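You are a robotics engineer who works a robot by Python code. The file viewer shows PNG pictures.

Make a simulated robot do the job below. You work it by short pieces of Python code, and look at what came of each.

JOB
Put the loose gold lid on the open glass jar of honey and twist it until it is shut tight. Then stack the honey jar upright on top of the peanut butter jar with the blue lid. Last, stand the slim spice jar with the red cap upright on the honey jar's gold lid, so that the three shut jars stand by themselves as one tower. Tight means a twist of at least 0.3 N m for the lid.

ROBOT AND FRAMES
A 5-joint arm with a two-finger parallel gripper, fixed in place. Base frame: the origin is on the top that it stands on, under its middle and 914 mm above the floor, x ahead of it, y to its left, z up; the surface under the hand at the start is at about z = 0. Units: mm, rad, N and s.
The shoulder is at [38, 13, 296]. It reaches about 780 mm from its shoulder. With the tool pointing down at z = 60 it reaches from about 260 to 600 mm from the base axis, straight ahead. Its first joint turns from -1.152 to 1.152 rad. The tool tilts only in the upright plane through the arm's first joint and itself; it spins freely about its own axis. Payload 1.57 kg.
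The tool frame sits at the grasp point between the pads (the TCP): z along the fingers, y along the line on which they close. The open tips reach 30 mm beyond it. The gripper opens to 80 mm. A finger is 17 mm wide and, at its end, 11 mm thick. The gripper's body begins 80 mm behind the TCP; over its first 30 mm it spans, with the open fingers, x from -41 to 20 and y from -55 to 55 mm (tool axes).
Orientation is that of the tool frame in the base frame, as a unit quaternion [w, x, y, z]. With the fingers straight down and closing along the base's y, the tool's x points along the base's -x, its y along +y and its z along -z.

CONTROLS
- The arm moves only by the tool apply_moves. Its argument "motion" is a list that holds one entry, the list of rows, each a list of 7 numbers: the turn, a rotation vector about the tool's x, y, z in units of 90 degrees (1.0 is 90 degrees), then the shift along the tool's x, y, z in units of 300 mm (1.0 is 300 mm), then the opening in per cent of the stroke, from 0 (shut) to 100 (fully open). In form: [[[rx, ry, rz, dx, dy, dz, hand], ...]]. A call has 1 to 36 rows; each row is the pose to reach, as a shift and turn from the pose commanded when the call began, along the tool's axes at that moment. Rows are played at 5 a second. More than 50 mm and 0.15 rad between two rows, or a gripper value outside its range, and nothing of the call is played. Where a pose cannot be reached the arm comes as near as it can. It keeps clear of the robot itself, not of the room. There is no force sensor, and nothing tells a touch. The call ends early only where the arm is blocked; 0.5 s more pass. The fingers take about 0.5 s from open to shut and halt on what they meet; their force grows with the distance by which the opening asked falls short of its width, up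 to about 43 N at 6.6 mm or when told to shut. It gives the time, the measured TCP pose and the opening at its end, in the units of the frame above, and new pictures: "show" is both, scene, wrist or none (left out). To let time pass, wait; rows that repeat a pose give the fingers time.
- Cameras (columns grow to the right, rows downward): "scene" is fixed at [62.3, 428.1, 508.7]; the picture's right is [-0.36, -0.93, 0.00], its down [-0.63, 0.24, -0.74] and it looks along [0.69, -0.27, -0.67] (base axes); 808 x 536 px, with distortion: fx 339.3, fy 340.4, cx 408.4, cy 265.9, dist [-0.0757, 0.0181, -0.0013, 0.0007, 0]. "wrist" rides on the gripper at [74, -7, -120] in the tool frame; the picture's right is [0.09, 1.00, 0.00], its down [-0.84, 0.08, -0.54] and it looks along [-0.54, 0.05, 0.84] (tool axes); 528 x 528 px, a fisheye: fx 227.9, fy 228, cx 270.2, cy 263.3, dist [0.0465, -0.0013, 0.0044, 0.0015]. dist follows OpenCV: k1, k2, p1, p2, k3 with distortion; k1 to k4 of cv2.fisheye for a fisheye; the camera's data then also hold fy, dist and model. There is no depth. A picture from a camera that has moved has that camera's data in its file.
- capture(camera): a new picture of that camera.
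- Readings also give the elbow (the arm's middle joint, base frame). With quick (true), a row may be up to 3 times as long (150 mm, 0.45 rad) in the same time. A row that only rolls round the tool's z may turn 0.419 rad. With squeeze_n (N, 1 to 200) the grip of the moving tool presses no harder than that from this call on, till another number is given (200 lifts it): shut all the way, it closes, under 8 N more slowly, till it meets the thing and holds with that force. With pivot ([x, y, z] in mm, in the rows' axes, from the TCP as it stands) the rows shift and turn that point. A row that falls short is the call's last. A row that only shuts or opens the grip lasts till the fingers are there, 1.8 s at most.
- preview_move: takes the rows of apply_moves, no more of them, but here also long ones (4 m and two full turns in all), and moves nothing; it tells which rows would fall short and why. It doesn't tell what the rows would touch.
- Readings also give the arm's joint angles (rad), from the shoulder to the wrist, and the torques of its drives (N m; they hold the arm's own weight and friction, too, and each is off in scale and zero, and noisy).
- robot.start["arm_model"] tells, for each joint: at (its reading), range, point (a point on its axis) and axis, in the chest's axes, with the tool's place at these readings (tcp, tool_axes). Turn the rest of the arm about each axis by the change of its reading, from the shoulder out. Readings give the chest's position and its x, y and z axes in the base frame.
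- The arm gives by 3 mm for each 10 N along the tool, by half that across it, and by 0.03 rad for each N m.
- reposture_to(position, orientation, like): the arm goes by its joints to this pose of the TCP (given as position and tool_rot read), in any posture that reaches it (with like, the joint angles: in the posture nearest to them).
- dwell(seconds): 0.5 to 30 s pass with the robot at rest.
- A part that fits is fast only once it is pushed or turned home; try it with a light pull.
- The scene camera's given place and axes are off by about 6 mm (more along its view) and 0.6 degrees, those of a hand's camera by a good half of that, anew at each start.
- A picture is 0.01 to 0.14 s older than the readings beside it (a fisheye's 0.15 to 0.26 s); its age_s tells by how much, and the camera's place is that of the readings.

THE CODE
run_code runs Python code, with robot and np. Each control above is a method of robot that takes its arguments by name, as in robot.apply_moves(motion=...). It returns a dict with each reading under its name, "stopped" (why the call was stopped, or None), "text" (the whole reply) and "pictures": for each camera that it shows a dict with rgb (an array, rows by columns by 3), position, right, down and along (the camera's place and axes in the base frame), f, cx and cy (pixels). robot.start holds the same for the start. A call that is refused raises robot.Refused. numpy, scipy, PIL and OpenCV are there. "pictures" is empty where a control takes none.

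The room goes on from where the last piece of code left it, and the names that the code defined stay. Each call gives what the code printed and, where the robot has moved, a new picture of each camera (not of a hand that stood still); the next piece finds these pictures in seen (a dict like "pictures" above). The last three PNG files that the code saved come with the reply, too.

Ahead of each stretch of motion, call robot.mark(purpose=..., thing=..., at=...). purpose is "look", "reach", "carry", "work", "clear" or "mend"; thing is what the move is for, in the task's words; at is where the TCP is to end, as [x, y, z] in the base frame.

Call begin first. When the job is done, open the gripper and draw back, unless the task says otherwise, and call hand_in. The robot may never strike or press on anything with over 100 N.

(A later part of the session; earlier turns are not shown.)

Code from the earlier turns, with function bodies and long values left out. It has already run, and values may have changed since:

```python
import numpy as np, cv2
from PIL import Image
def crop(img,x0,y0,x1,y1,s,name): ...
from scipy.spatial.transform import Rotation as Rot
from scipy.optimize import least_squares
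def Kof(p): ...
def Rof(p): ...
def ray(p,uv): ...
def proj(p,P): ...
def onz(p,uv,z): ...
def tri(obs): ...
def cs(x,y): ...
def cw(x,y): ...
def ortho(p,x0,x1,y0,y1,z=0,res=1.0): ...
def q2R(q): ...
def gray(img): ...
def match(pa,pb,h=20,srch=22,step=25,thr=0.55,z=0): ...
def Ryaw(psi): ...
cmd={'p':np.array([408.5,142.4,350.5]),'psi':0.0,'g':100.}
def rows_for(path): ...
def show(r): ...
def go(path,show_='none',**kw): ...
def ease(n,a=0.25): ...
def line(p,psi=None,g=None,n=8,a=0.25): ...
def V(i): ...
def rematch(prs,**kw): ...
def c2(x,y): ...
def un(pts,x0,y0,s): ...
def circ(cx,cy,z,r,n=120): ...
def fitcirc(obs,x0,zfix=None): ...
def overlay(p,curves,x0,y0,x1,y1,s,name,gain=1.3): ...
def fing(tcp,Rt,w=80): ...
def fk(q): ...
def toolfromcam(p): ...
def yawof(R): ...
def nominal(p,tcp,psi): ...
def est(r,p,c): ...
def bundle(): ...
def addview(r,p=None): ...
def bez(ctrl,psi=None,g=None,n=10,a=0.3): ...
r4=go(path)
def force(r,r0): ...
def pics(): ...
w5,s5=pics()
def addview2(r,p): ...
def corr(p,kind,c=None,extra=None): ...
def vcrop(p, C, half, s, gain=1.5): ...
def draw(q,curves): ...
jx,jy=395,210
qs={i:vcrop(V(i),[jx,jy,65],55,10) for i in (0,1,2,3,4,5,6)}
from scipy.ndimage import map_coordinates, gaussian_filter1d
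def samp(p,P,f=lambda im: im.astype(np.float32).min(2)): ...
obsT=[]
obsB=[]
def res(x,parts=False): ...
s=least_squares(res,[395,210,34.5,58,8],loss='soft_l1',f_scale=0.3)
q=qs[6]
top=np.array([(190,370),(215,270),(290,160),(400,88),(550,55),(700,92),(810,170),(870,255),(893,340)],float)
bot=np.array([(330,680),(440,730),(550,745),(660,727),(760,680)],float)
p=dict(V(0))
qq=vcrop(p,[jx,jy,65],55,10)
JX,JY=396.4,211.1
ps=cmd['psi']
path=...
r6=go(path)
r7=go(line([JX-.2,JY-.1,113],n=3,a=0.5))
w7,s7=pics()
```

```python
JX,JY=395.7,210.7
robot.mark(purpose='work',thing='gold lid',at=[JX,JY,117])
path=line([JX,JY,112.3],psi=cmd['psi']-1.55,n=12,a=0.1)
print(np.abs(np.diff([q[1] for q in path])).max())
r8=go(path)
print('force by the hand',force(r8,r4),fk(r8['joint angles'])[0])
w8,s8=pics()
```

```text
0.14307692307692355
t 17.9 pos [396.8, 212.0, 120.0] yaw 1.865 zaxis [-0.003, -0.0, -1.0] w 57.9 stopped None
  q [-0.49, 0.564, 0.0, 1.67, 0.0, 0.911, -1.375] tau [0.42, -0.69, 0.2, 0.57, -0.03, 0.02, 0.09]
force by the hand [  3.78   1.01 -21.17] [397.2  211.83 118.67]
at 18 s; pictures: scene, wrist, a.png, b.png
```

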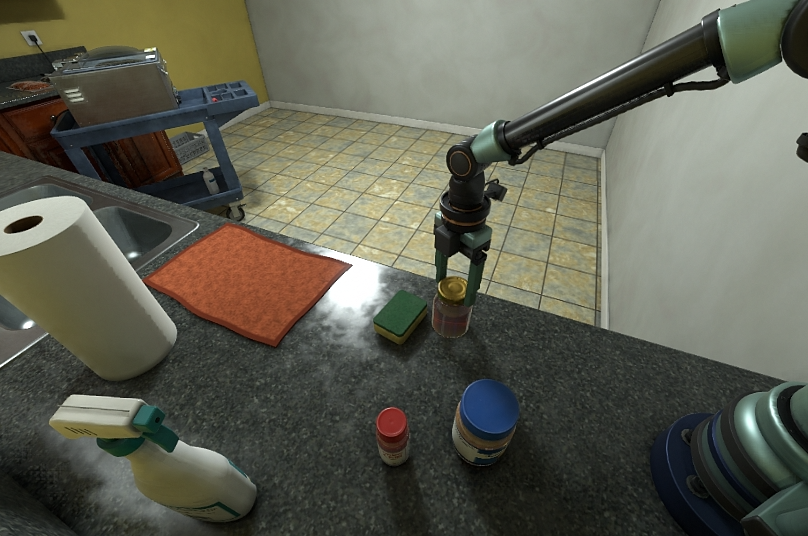

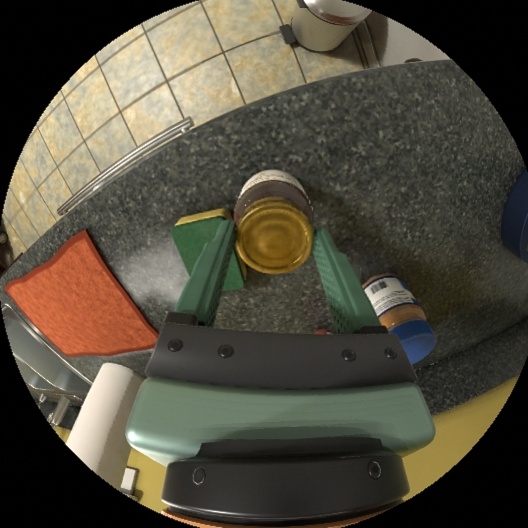

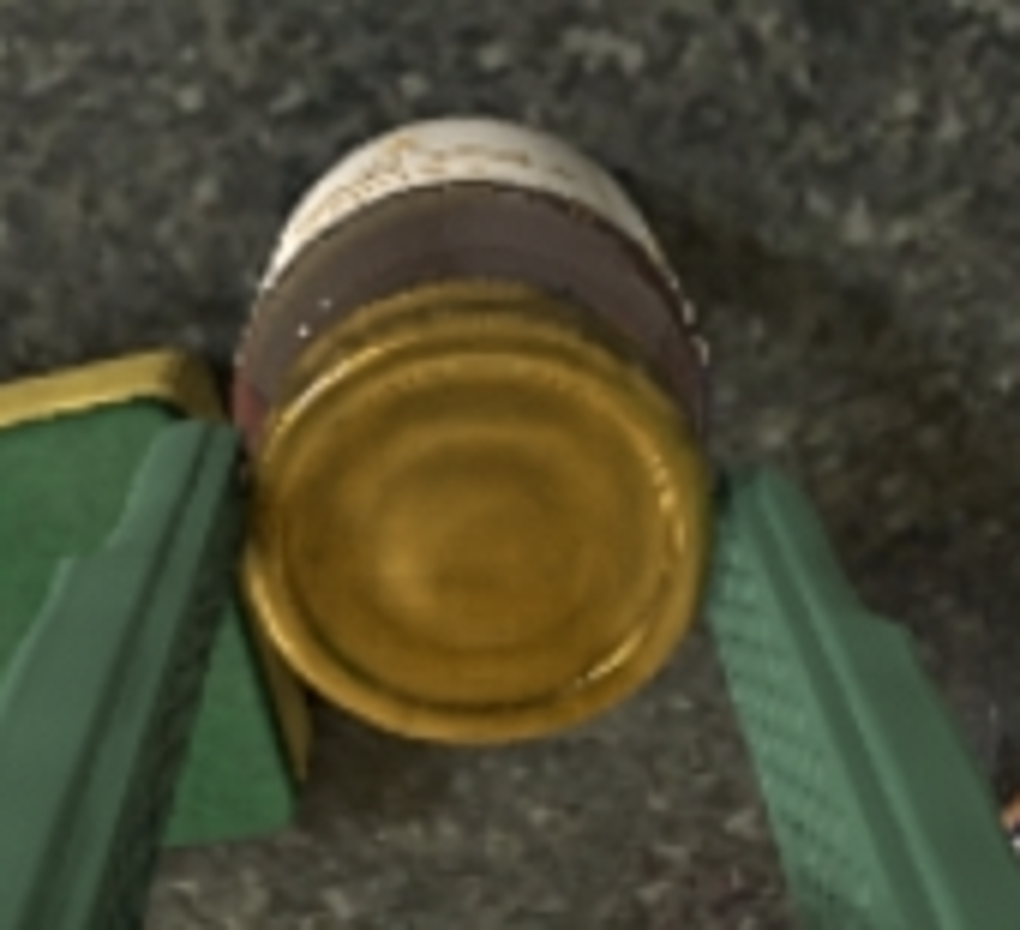

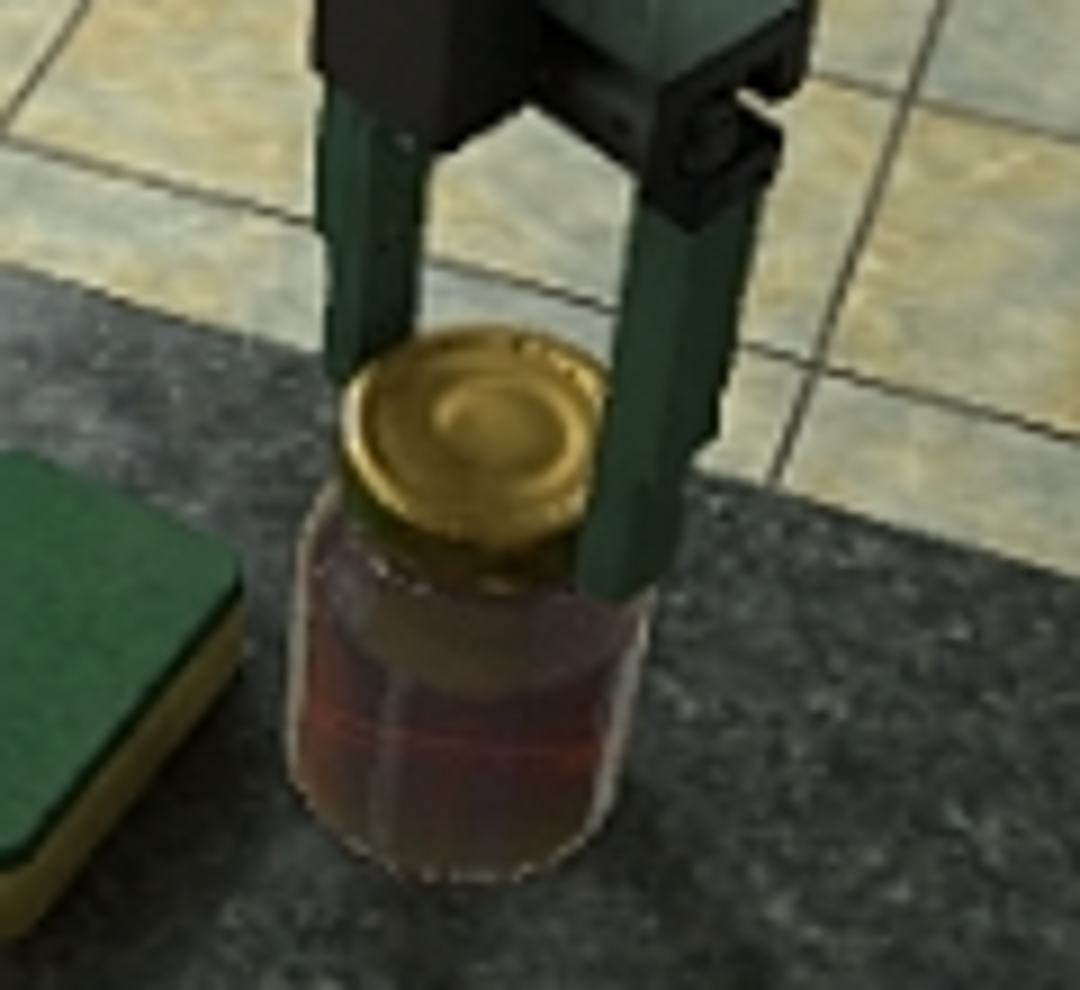

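```python
path=line([JX,JY,109.5],psi=cmd['psi']-1.55,n=12,a=0.1)
r9=go(path)
print('force by the hand',force(r9,r4),fk(r9['joint angles'])[0])
w9,s9=pics()
```

```text
t 20.6 pos [397.0, 213.2, 118.3] yaw 0.319 zaxis [0.004, 0.003, -1.0] w 57.9 stopped None
  q [-0.492, 0.559, 0.0, 1.681, 0.0, 0.897, 0.173] tau [0.65, 0.88, 0.1, 1.38, -0.01, -0.48, 0.11]
force by the hand [  5.36   1.28 -25.95] [396.48 212.49 117.94]
at 21 s; pictures: scene, wrist, a.png, b.png
```

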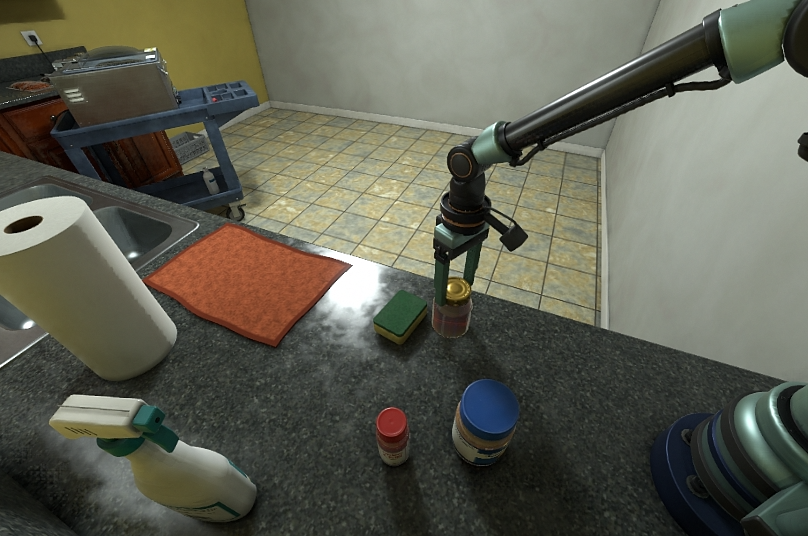

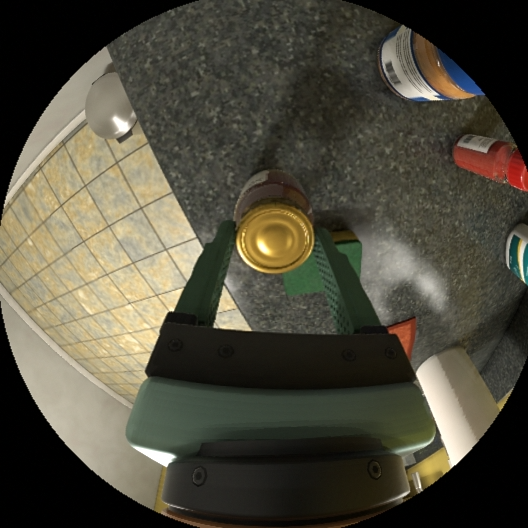

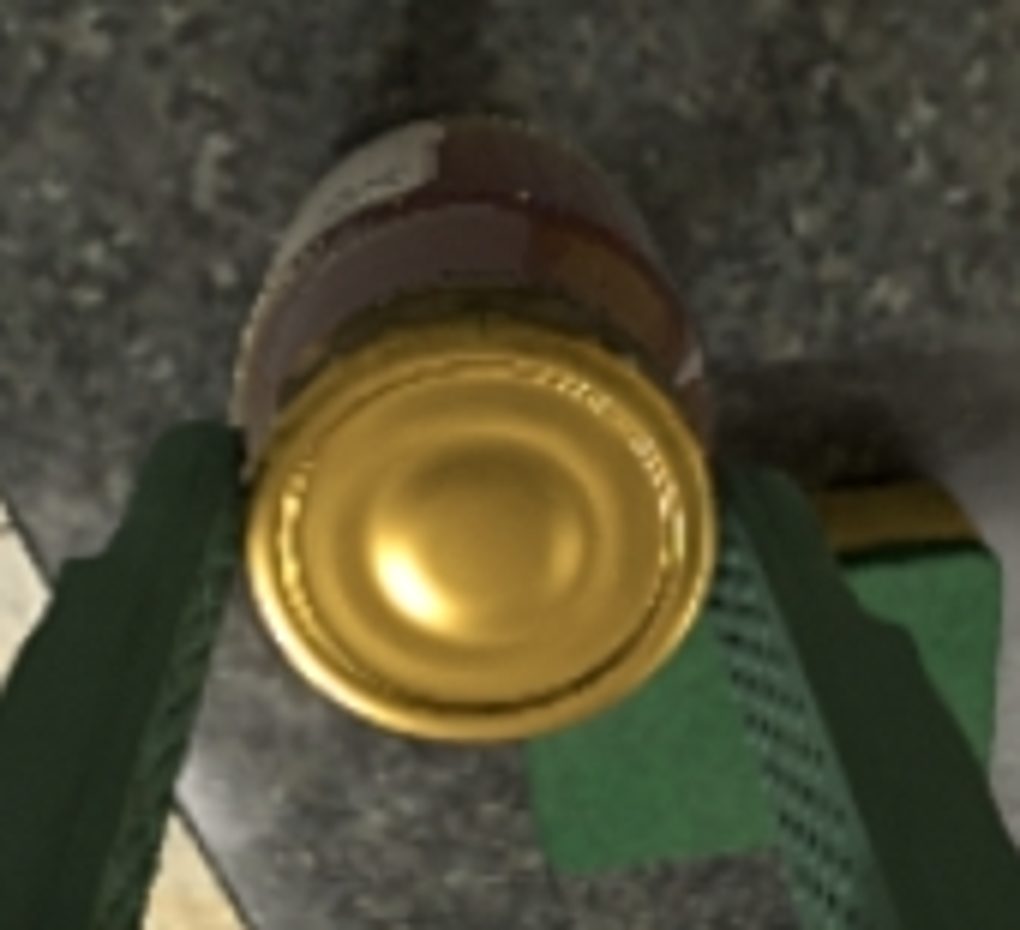

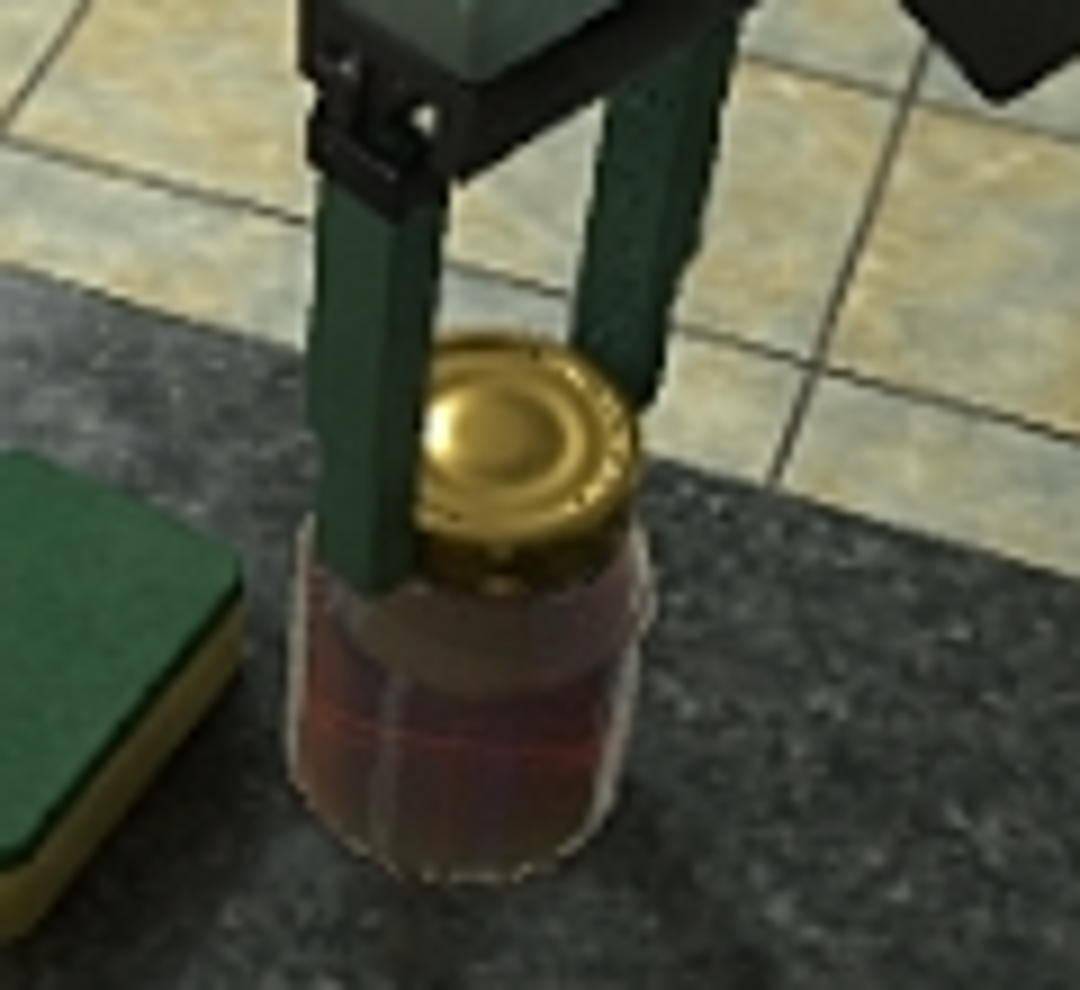

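```python
for dpsi,z in ((1.3,107.3),(0.7,106.3),(0.7,105.6)):
    n=int(np.ceil(dpsi/0.13))
    r10=go(line([JX,JY,z],psi=cmd['psi']-dpsi,n=n,a=0.1))
    print('force by the hand',force(r10,r4),fk(r10['joint angles'])[0])
    if r10['joint torques'][6]>0.22 or r10['stopped']: break
w10,s10=pics()
```

```text
t 23.0 pos [397.6, 213.2, 117.2] yaw -0.981 zaxis [0.003, 0.001, -1.0] w 57.9 stopped None
  q [-0.492, 0.562, 0.0, 1.681, 0.0, 0.894, 1.475] tau [0.15, 2.14, 0.17, 1.17, 0.0, 0.07, 0.17]
force by the hand [  5.5    2.62 -28.53] [396.58 212.56 116.71]
t 24.6 pos [398.0, 212.0, 116.8] yaw -1.681 zaxis [0.01, 0.007, -1.0] w 57.9 stopped None
  q [-0.49, 0.562, 0.0, 1.682, 0.0, 0.888, 2.171] tau [-0.15, 3.05, 0.25, 1.8, -0.02, 0.17, 0.21]
force by the hand [  4.97   3.08 -30.58] [397.81 212.19 116.47]
t 26.1 pos [399.1, 212.0, 116.3] yaw -2.377 zaxis [0.007, 0.003, -1.0] w 57.9 stopped None
  q [-0.489, 0.565, 0.0, 1.676, 0.0, 0.892, 2.866] tau [0.22, 4.28, 0.24, 2.22, -0.01, 0.25, 0.25]
force by the hand [  5.78   2.58 -33.48] [398.84 212.22 116.75]
at 26 s; pictures: scene, wrist, a.png, b.png
```

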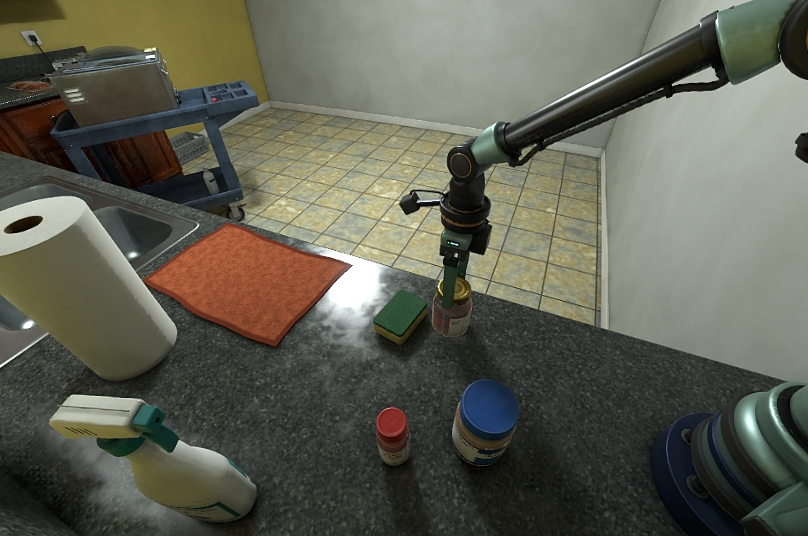

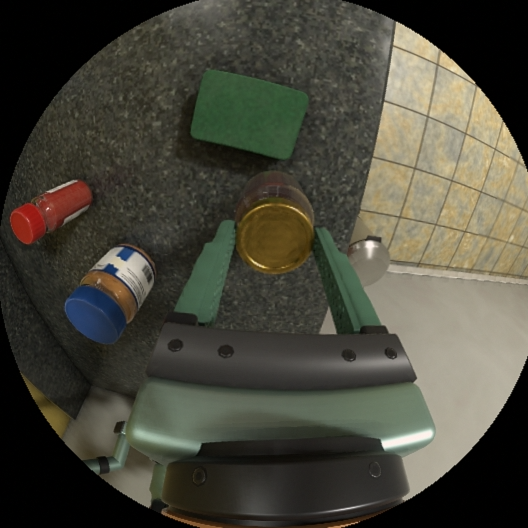

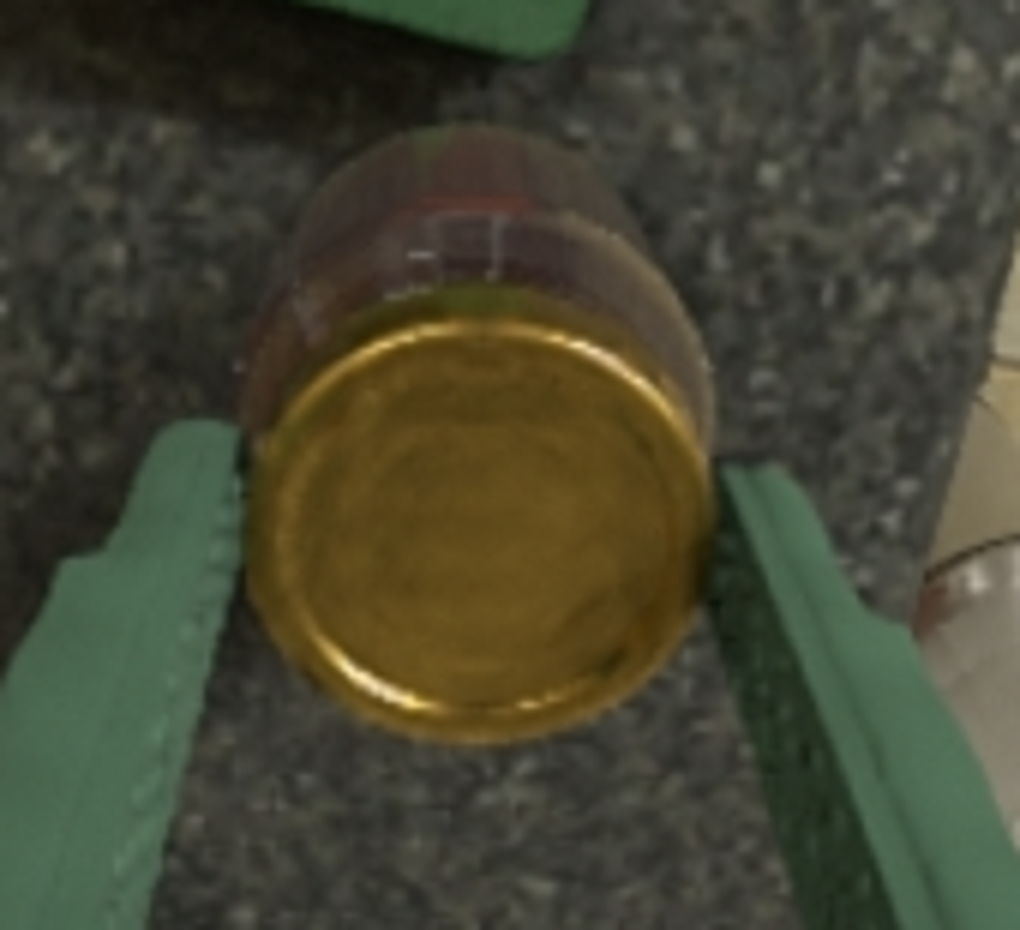

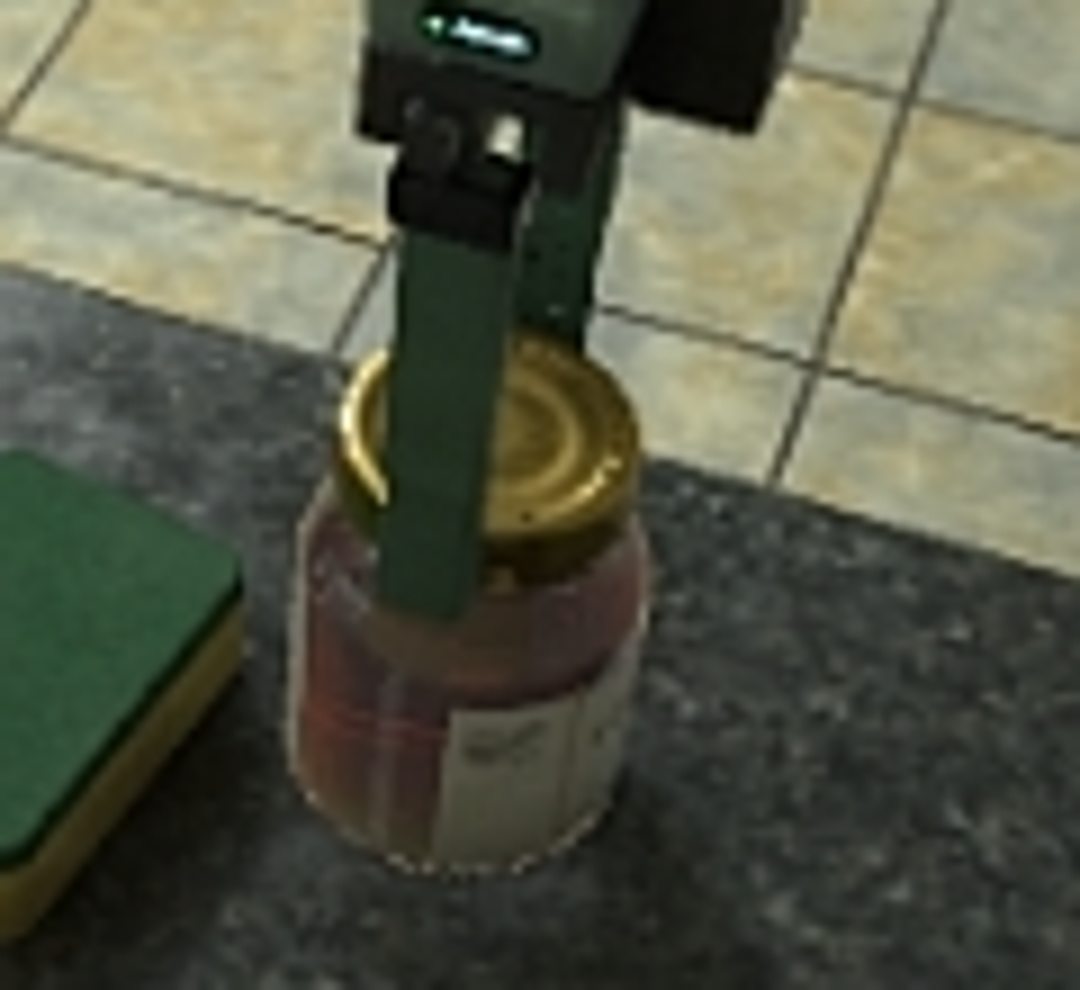

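```python
JX,JY=397.3,211.3
robot.mark(purpose='work',thing='gold lid',at=[JX,JY,119.5])
path=line([JX,JY,119.5],n=4,a=0.4)
ps=cmd['psi']
path+=[(path[-1][0],ps+2.0*s,0.) for s in ease(7,0.25)]
print(np.abs(np.diff([q[1] for q in path])).max())
r11=go(path)
print('force by the hand',force(r11,r4),fk(r11['joint angles'])[0])
w11,s11=pics()
```

```text
0.3783783783783785
t 28.7 pos [396.8, 211.2, 118.3] yaw -0.385 zaxis [0.002, -0.0, -1.0] w 57.9 stopped None
  q [-0.489, 0.56, 0.0, 1.676, 0.0, 0.904, 0.876] tau [-0.07, -10.73, 0.26, -3.83, -0.02, -0.03, -0.03]
force by the hand [0.3  0.38 3.83] [397.32 211.42 118.79]
at 29 s; pictures: scene, wrist, a.png, b.png
```

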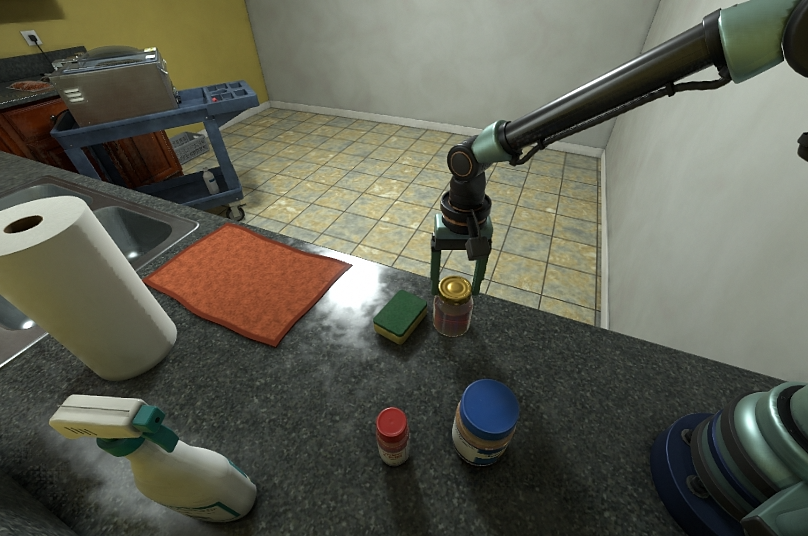

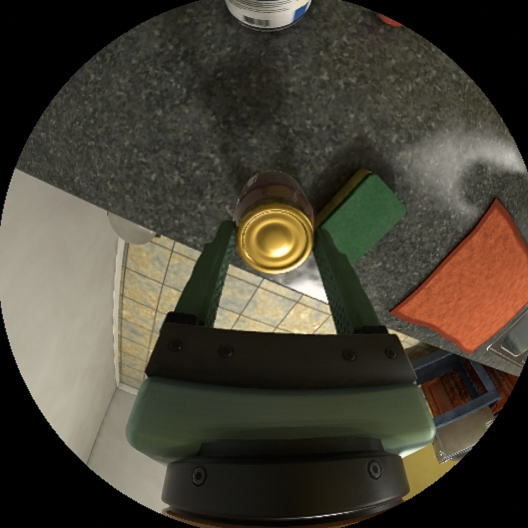

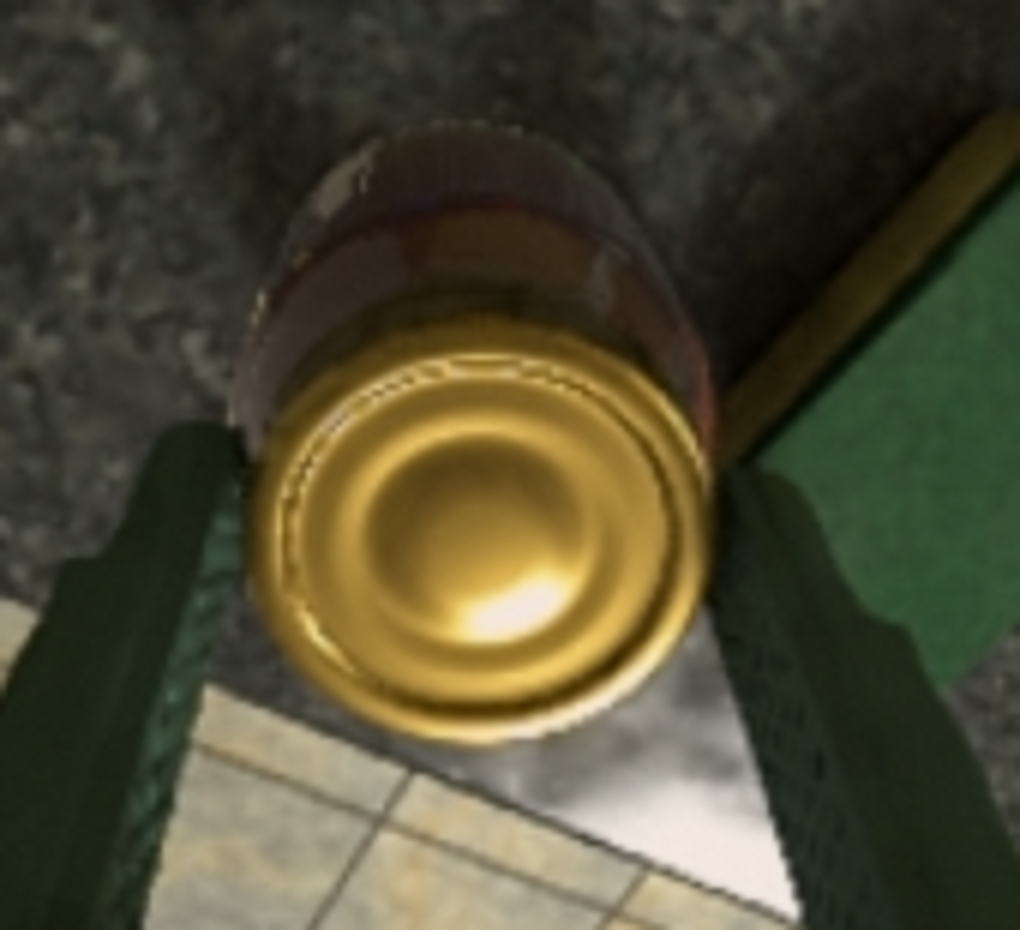

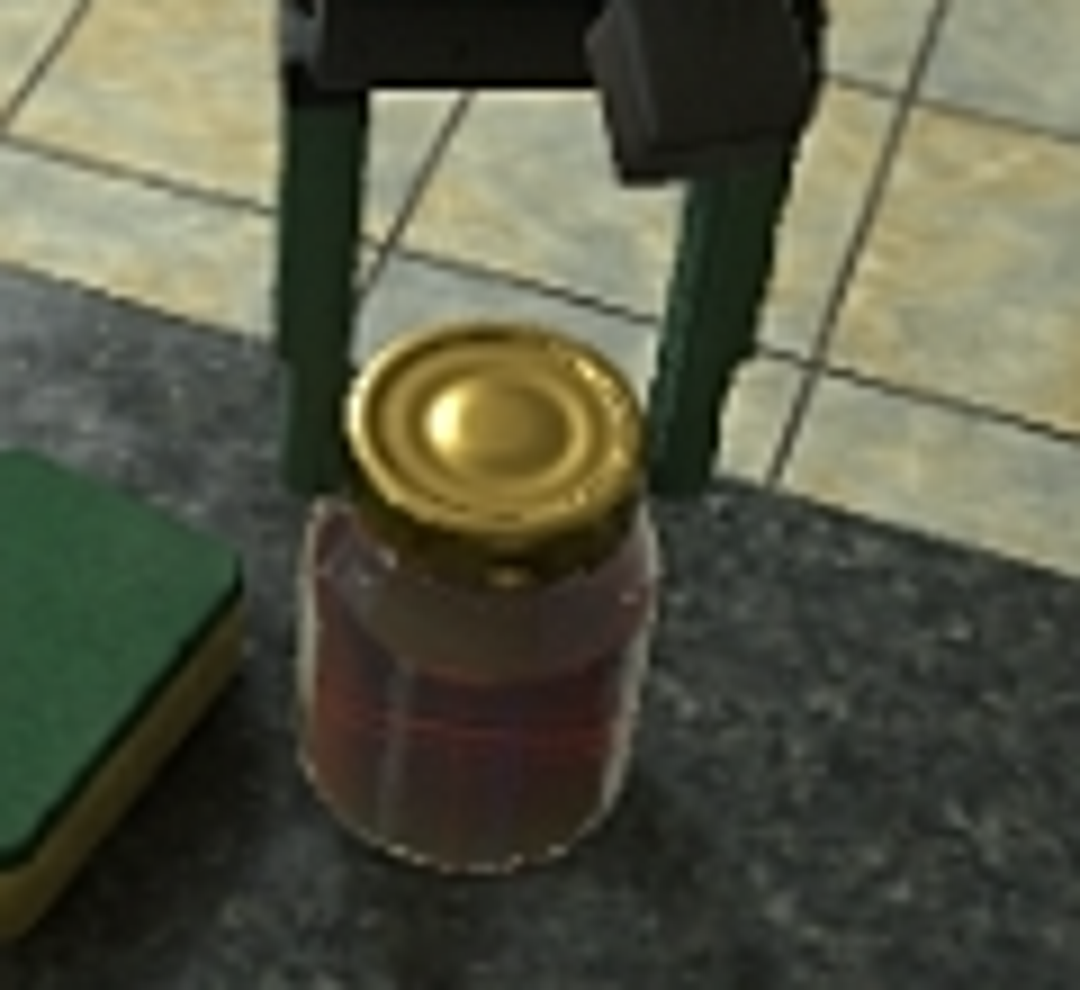

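```python
def unwrap(p,c,z0=0,z1=80,R=35.2,gain=2.0):
    az=np.radians(np.arange(0,360,1/3)); zs=np.arange(z1,z0,-1/2)
    A,Z=np.meshgrid(az,zs); P=np.stack([c[0]+R*np.cos(A),c[1]+R*np.sin(A),Z],-1)
    uv=proj(p,P.reshape(-1,3)).astype(np.float32).reshape(A.shape+(2,))
    im=cv2.remap(p['rgb'],uv[...,0],uv[...,1],cv2.INTER_CUBIC)
    d=p['position'][:2]-P[...,:2]; vis=(d[...,0]*np.cos(A)+d[...,1]*np.sin(A))>0
    im=np.clip(im*gain,0,255).astype(np.uint8)*vis[...,None]
    for a in range(0,360,10):
        cv2.line(im,(a*3,0),(a*3,6),(0,255,0))
        if a%30==0: cv2.putText(im,str(a),(a*3,18),0,0.4,(0,255,0))
    return im.astype(np.uint8)
def SC(s): p=dict(V(0));p['rgb']=s['rgb'];return p
robot.mark(purpose='work',thing='gold lid',at=[JX,JY,116])
r12=go(line([JX-.7,JY-.4,98.5],n=6,a=0.4))
print('force by the hand',force(r12,r4),fk(r12['joint angles'])[0])
w12,s12=pics()
Image.fromarray(np.vstack([unwrap(SC(s9),(396.3,212)),unwrap(SC(s10),(398,212)),unwrap(SC(s11),(397,211)),unwrap(SC(s12),(397,211))])).save('c.png')
```

```text
t 30.3 pos [397.8, 211.1, 116.4] yaw -0.390 zaxis [0.002, 0.002, -1.0] w 58.0 stopped stopped in row 6: the arm was blocked; the commanded pose is now the measured one
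  q [-0.487, 0.564, 0.0, 1.677, 0.0, 0.895, 0.874] tau [-0.14, -8.62, 0.31, -2.53, -0.04, -0.21, -0.02]
force by the hand [ 0.57  0.71 -1.6 ] [398.49 211.02 116.9 ]
at 30 s; pictures: scene, wrist, a.png, b.png, c.png
```

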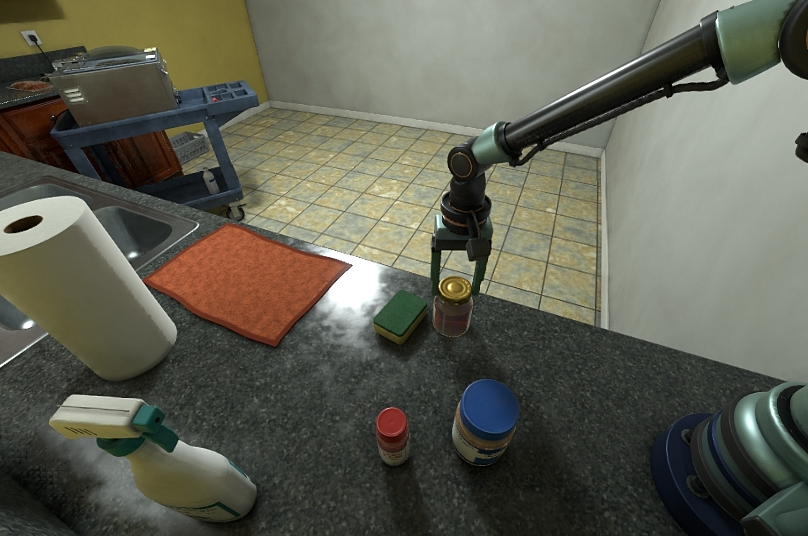

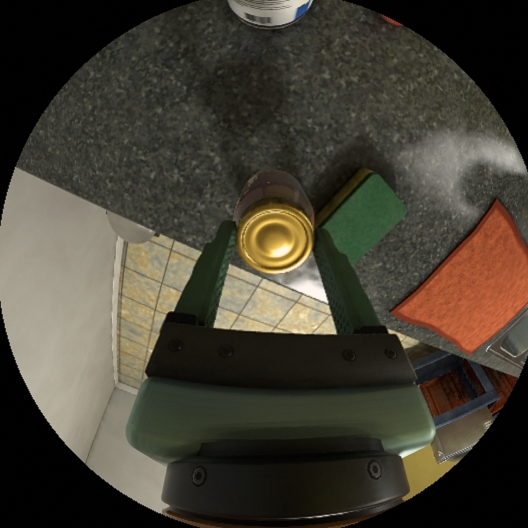

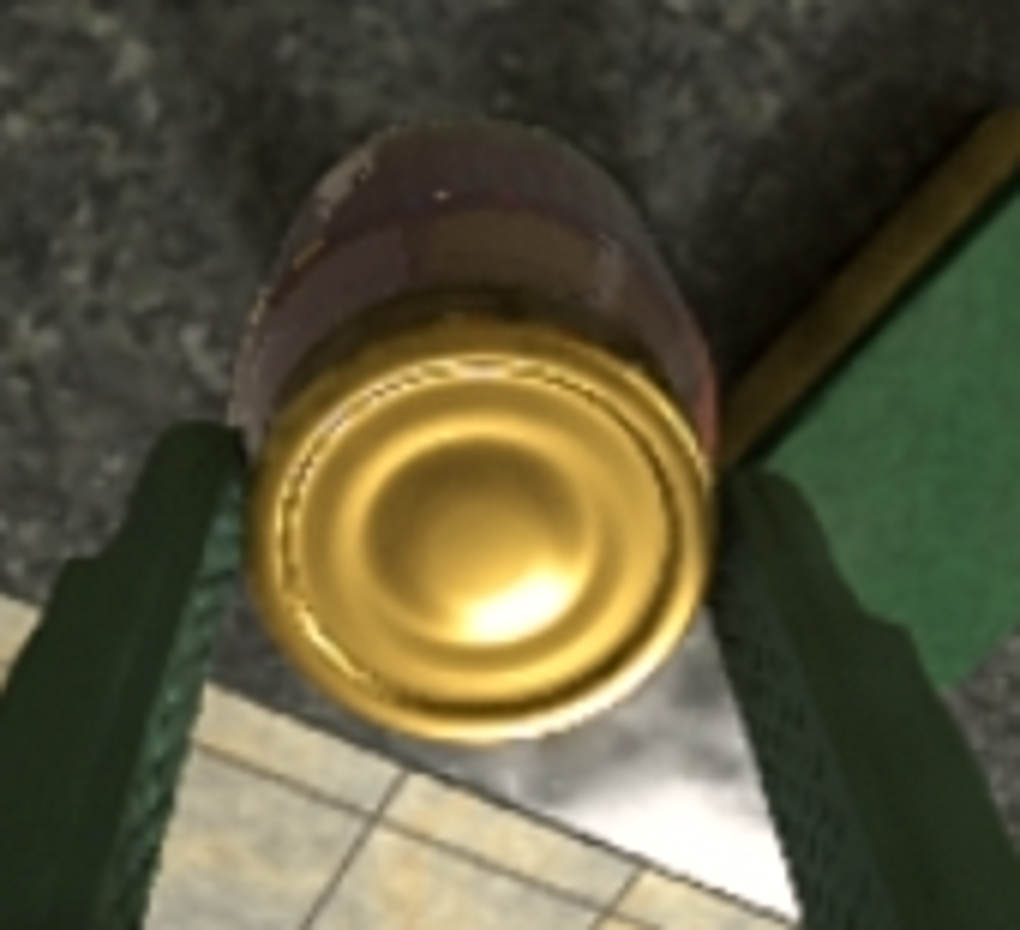

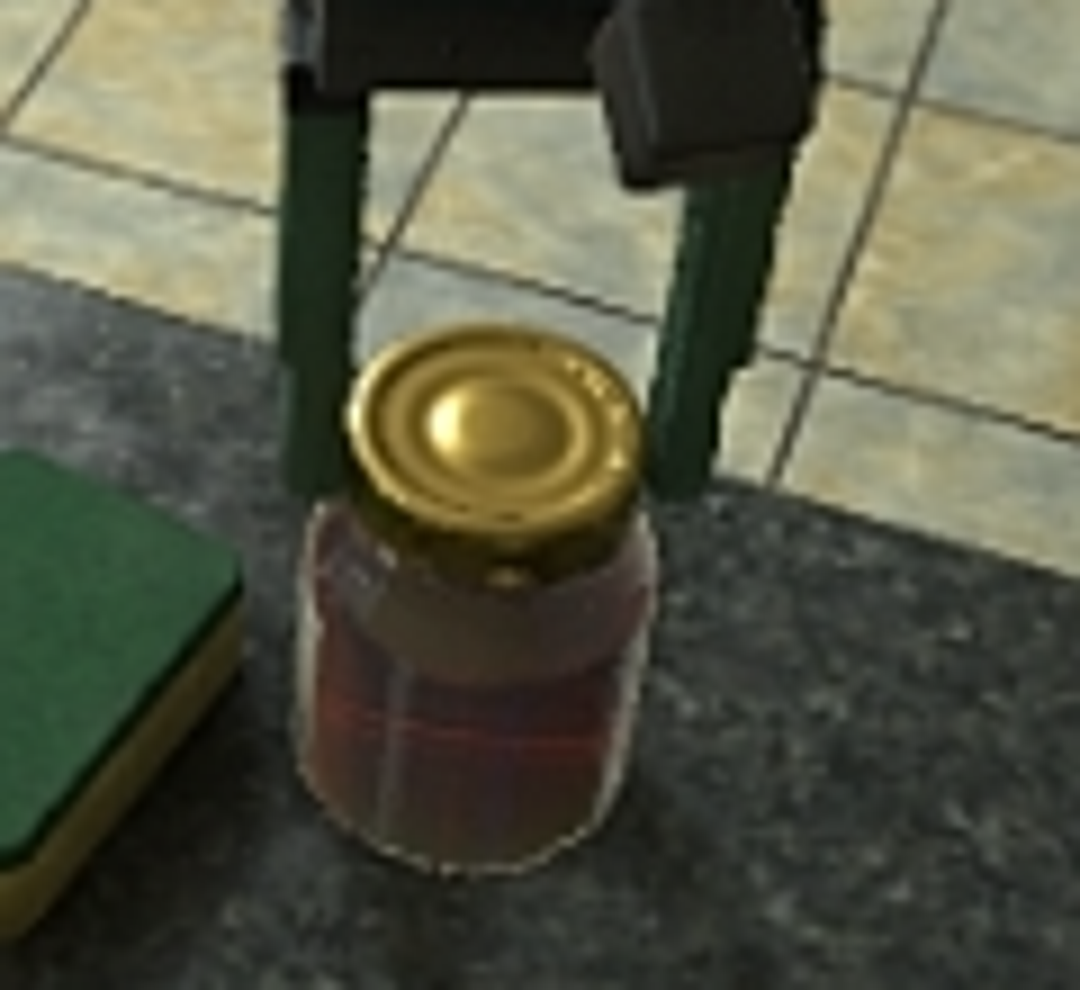

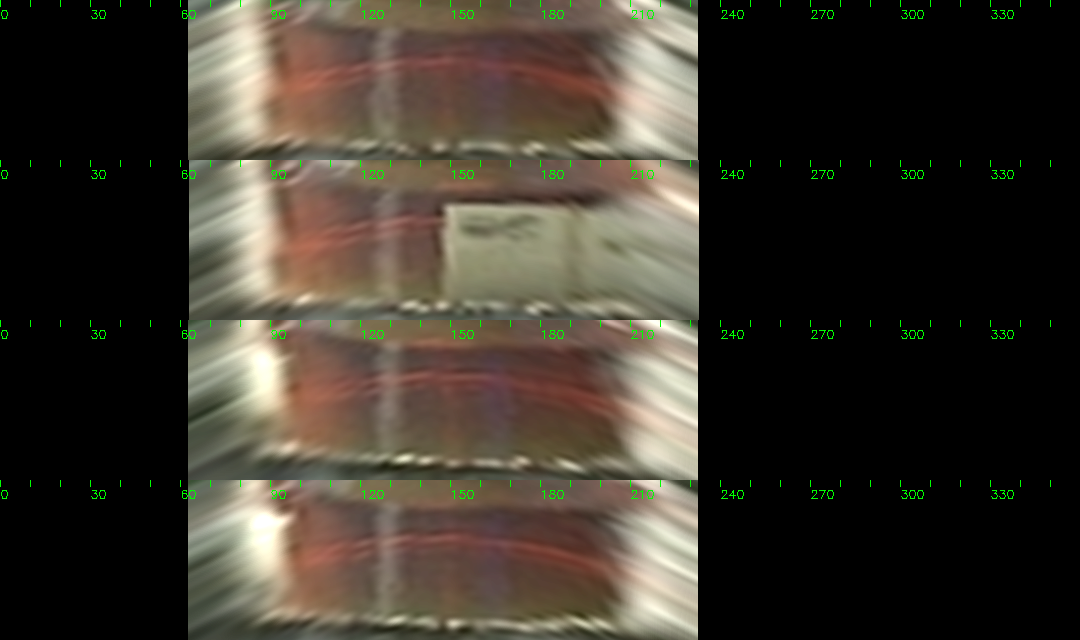

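```python
print(r12['text'])
cmd.update(p=np.array([398.1,211.0,116.3]),psi=-0.39,g=0.)
def WV(r,p):
    t=(np.array(r['position'])+fk(r['joint angles'])[0]+toolfromcam(p)[0])/3
    psi=yawof(q2R(r['tool_rot'])); q=nominal(p,t,psi)
    z=(q2R(r['tool_rot'])[:,2]+fk(r['joint angles'])[1][:,2])/2
    E=Rot.from_rotvec(np.cross([0,0,-1],z)).as_matrix()
    q['position']=t+E@(q['position']-t); q['right'],q['down'],q['along']=Rof(q)@E.T; q['E']=E
    return corr(q,'w')
def uw(r,w):
    v=WV(r,w); c=v['tcp']+v['Rt']@[-.5,.3,75]; return unwrap(v,c,gain=1.6)
Image.fromarray(np.vstack([unwrap(V(3),(395.2,210.8),gain=1.2),uw(r7,w7),uw(r8,w8),uw(r9,w9),uw(r10,w10),uw(r12,w12)])).save('c.png')
```

```text
time: 30.3
position: [397.8, 211.1, 116.4]
tool_rot: [0.001, 0.194, 0.981, 0.001]
gripper_width: 58.0
joint angles: [-0.487, 0.564, 0.0, 1.677, 0.0, 0.895, 0.874]
joint torques: [-0.14, -8.62, 0.31, -2.53, -0.04, -0.21, -0.02]
elbow: [177.1, 94.2, 499.2]
joints allow a turn about the tool's z of: [2.094, -3.84]
chest position: [0.4, 0.2, 296.1]
chest axes: [[1.0, 0.0, 0.0], [0.0, 1.0, 0.0], [0.0, 0.0, 1.0]]
stopped in row 6: the arm was blocked; the commanded pose is now the measured one
at 30 s; pictures: c.png
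```

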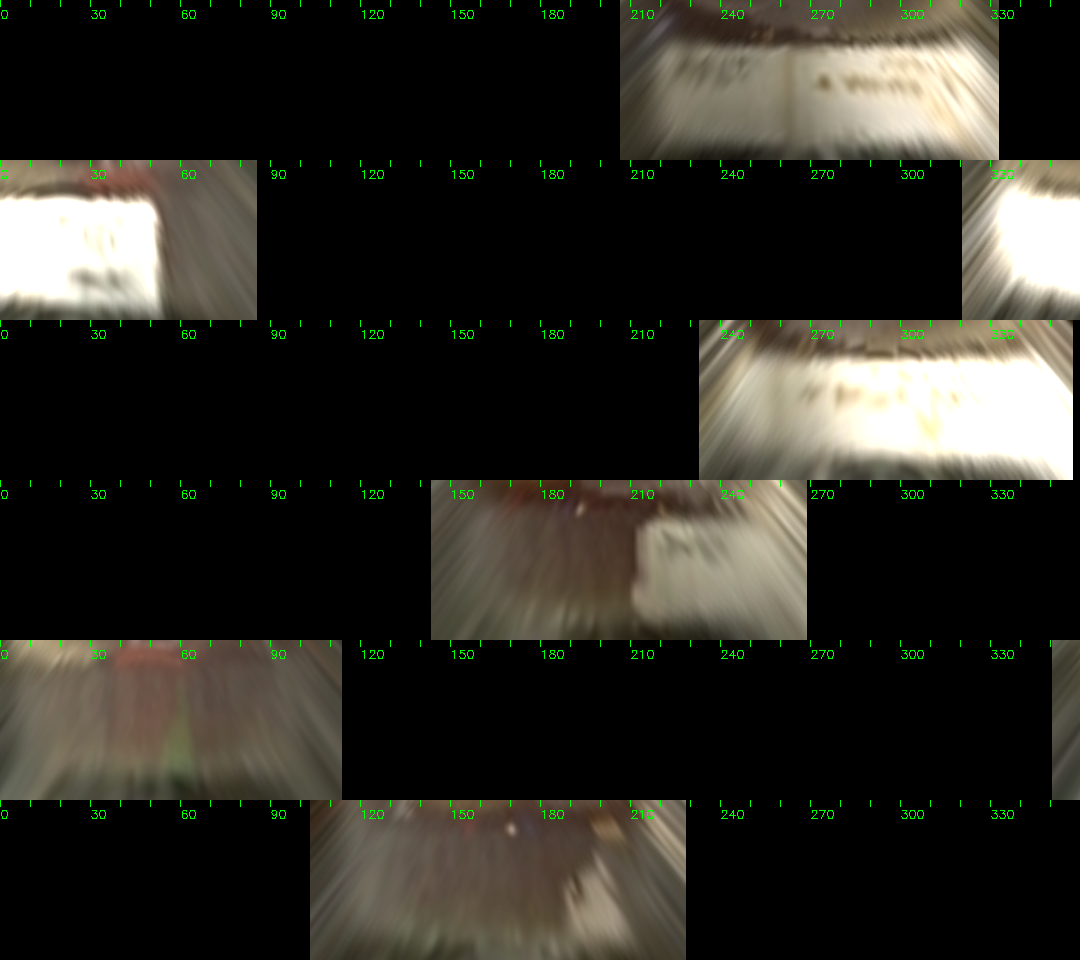

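```python
robot.mark(purpose='work',thing='gold lid',at=[398,211,116])
JX,JY=397.3,210.6
ps=cmd['psi']
path=[(np.array([x,y,z]),ps-a,0.) for x,y,z,a in ((397.9,210.9,113,0),(397.6,210.8,108.5,0.01),(397.4,210.7,104.8,0.05),(JX,JY,103.3,0.14),(JX,JY,102.7,0.26),(JX,JY,102.5,0.38),(JX,JY,102.5,0.50),(JX,JY,102.5,0.6))]
r13=go(path)
print('force by the hand',force(r13,r4),fk(r13['joint angles'])[0])
w13,s13=pics()
```

```text
t 32.2 pos [401.9, 212.4, 116.4] yaw -0.977 zaxis [0.012, 0.005, -1.0] w 58.0 stopped None
  q [-0.487, 0.572, 0.0, 1.669, 0.0, 0.89, 1.463] tau [-0.5, 5.5, 0.18, 3.4, -0.03, 0.0, 0.28]
force by the hand [  4.77   3.82 -36.56] [400.89 212.29 115.64]
at 32 s; pictures: scene, wrist, a.png, b.png
```

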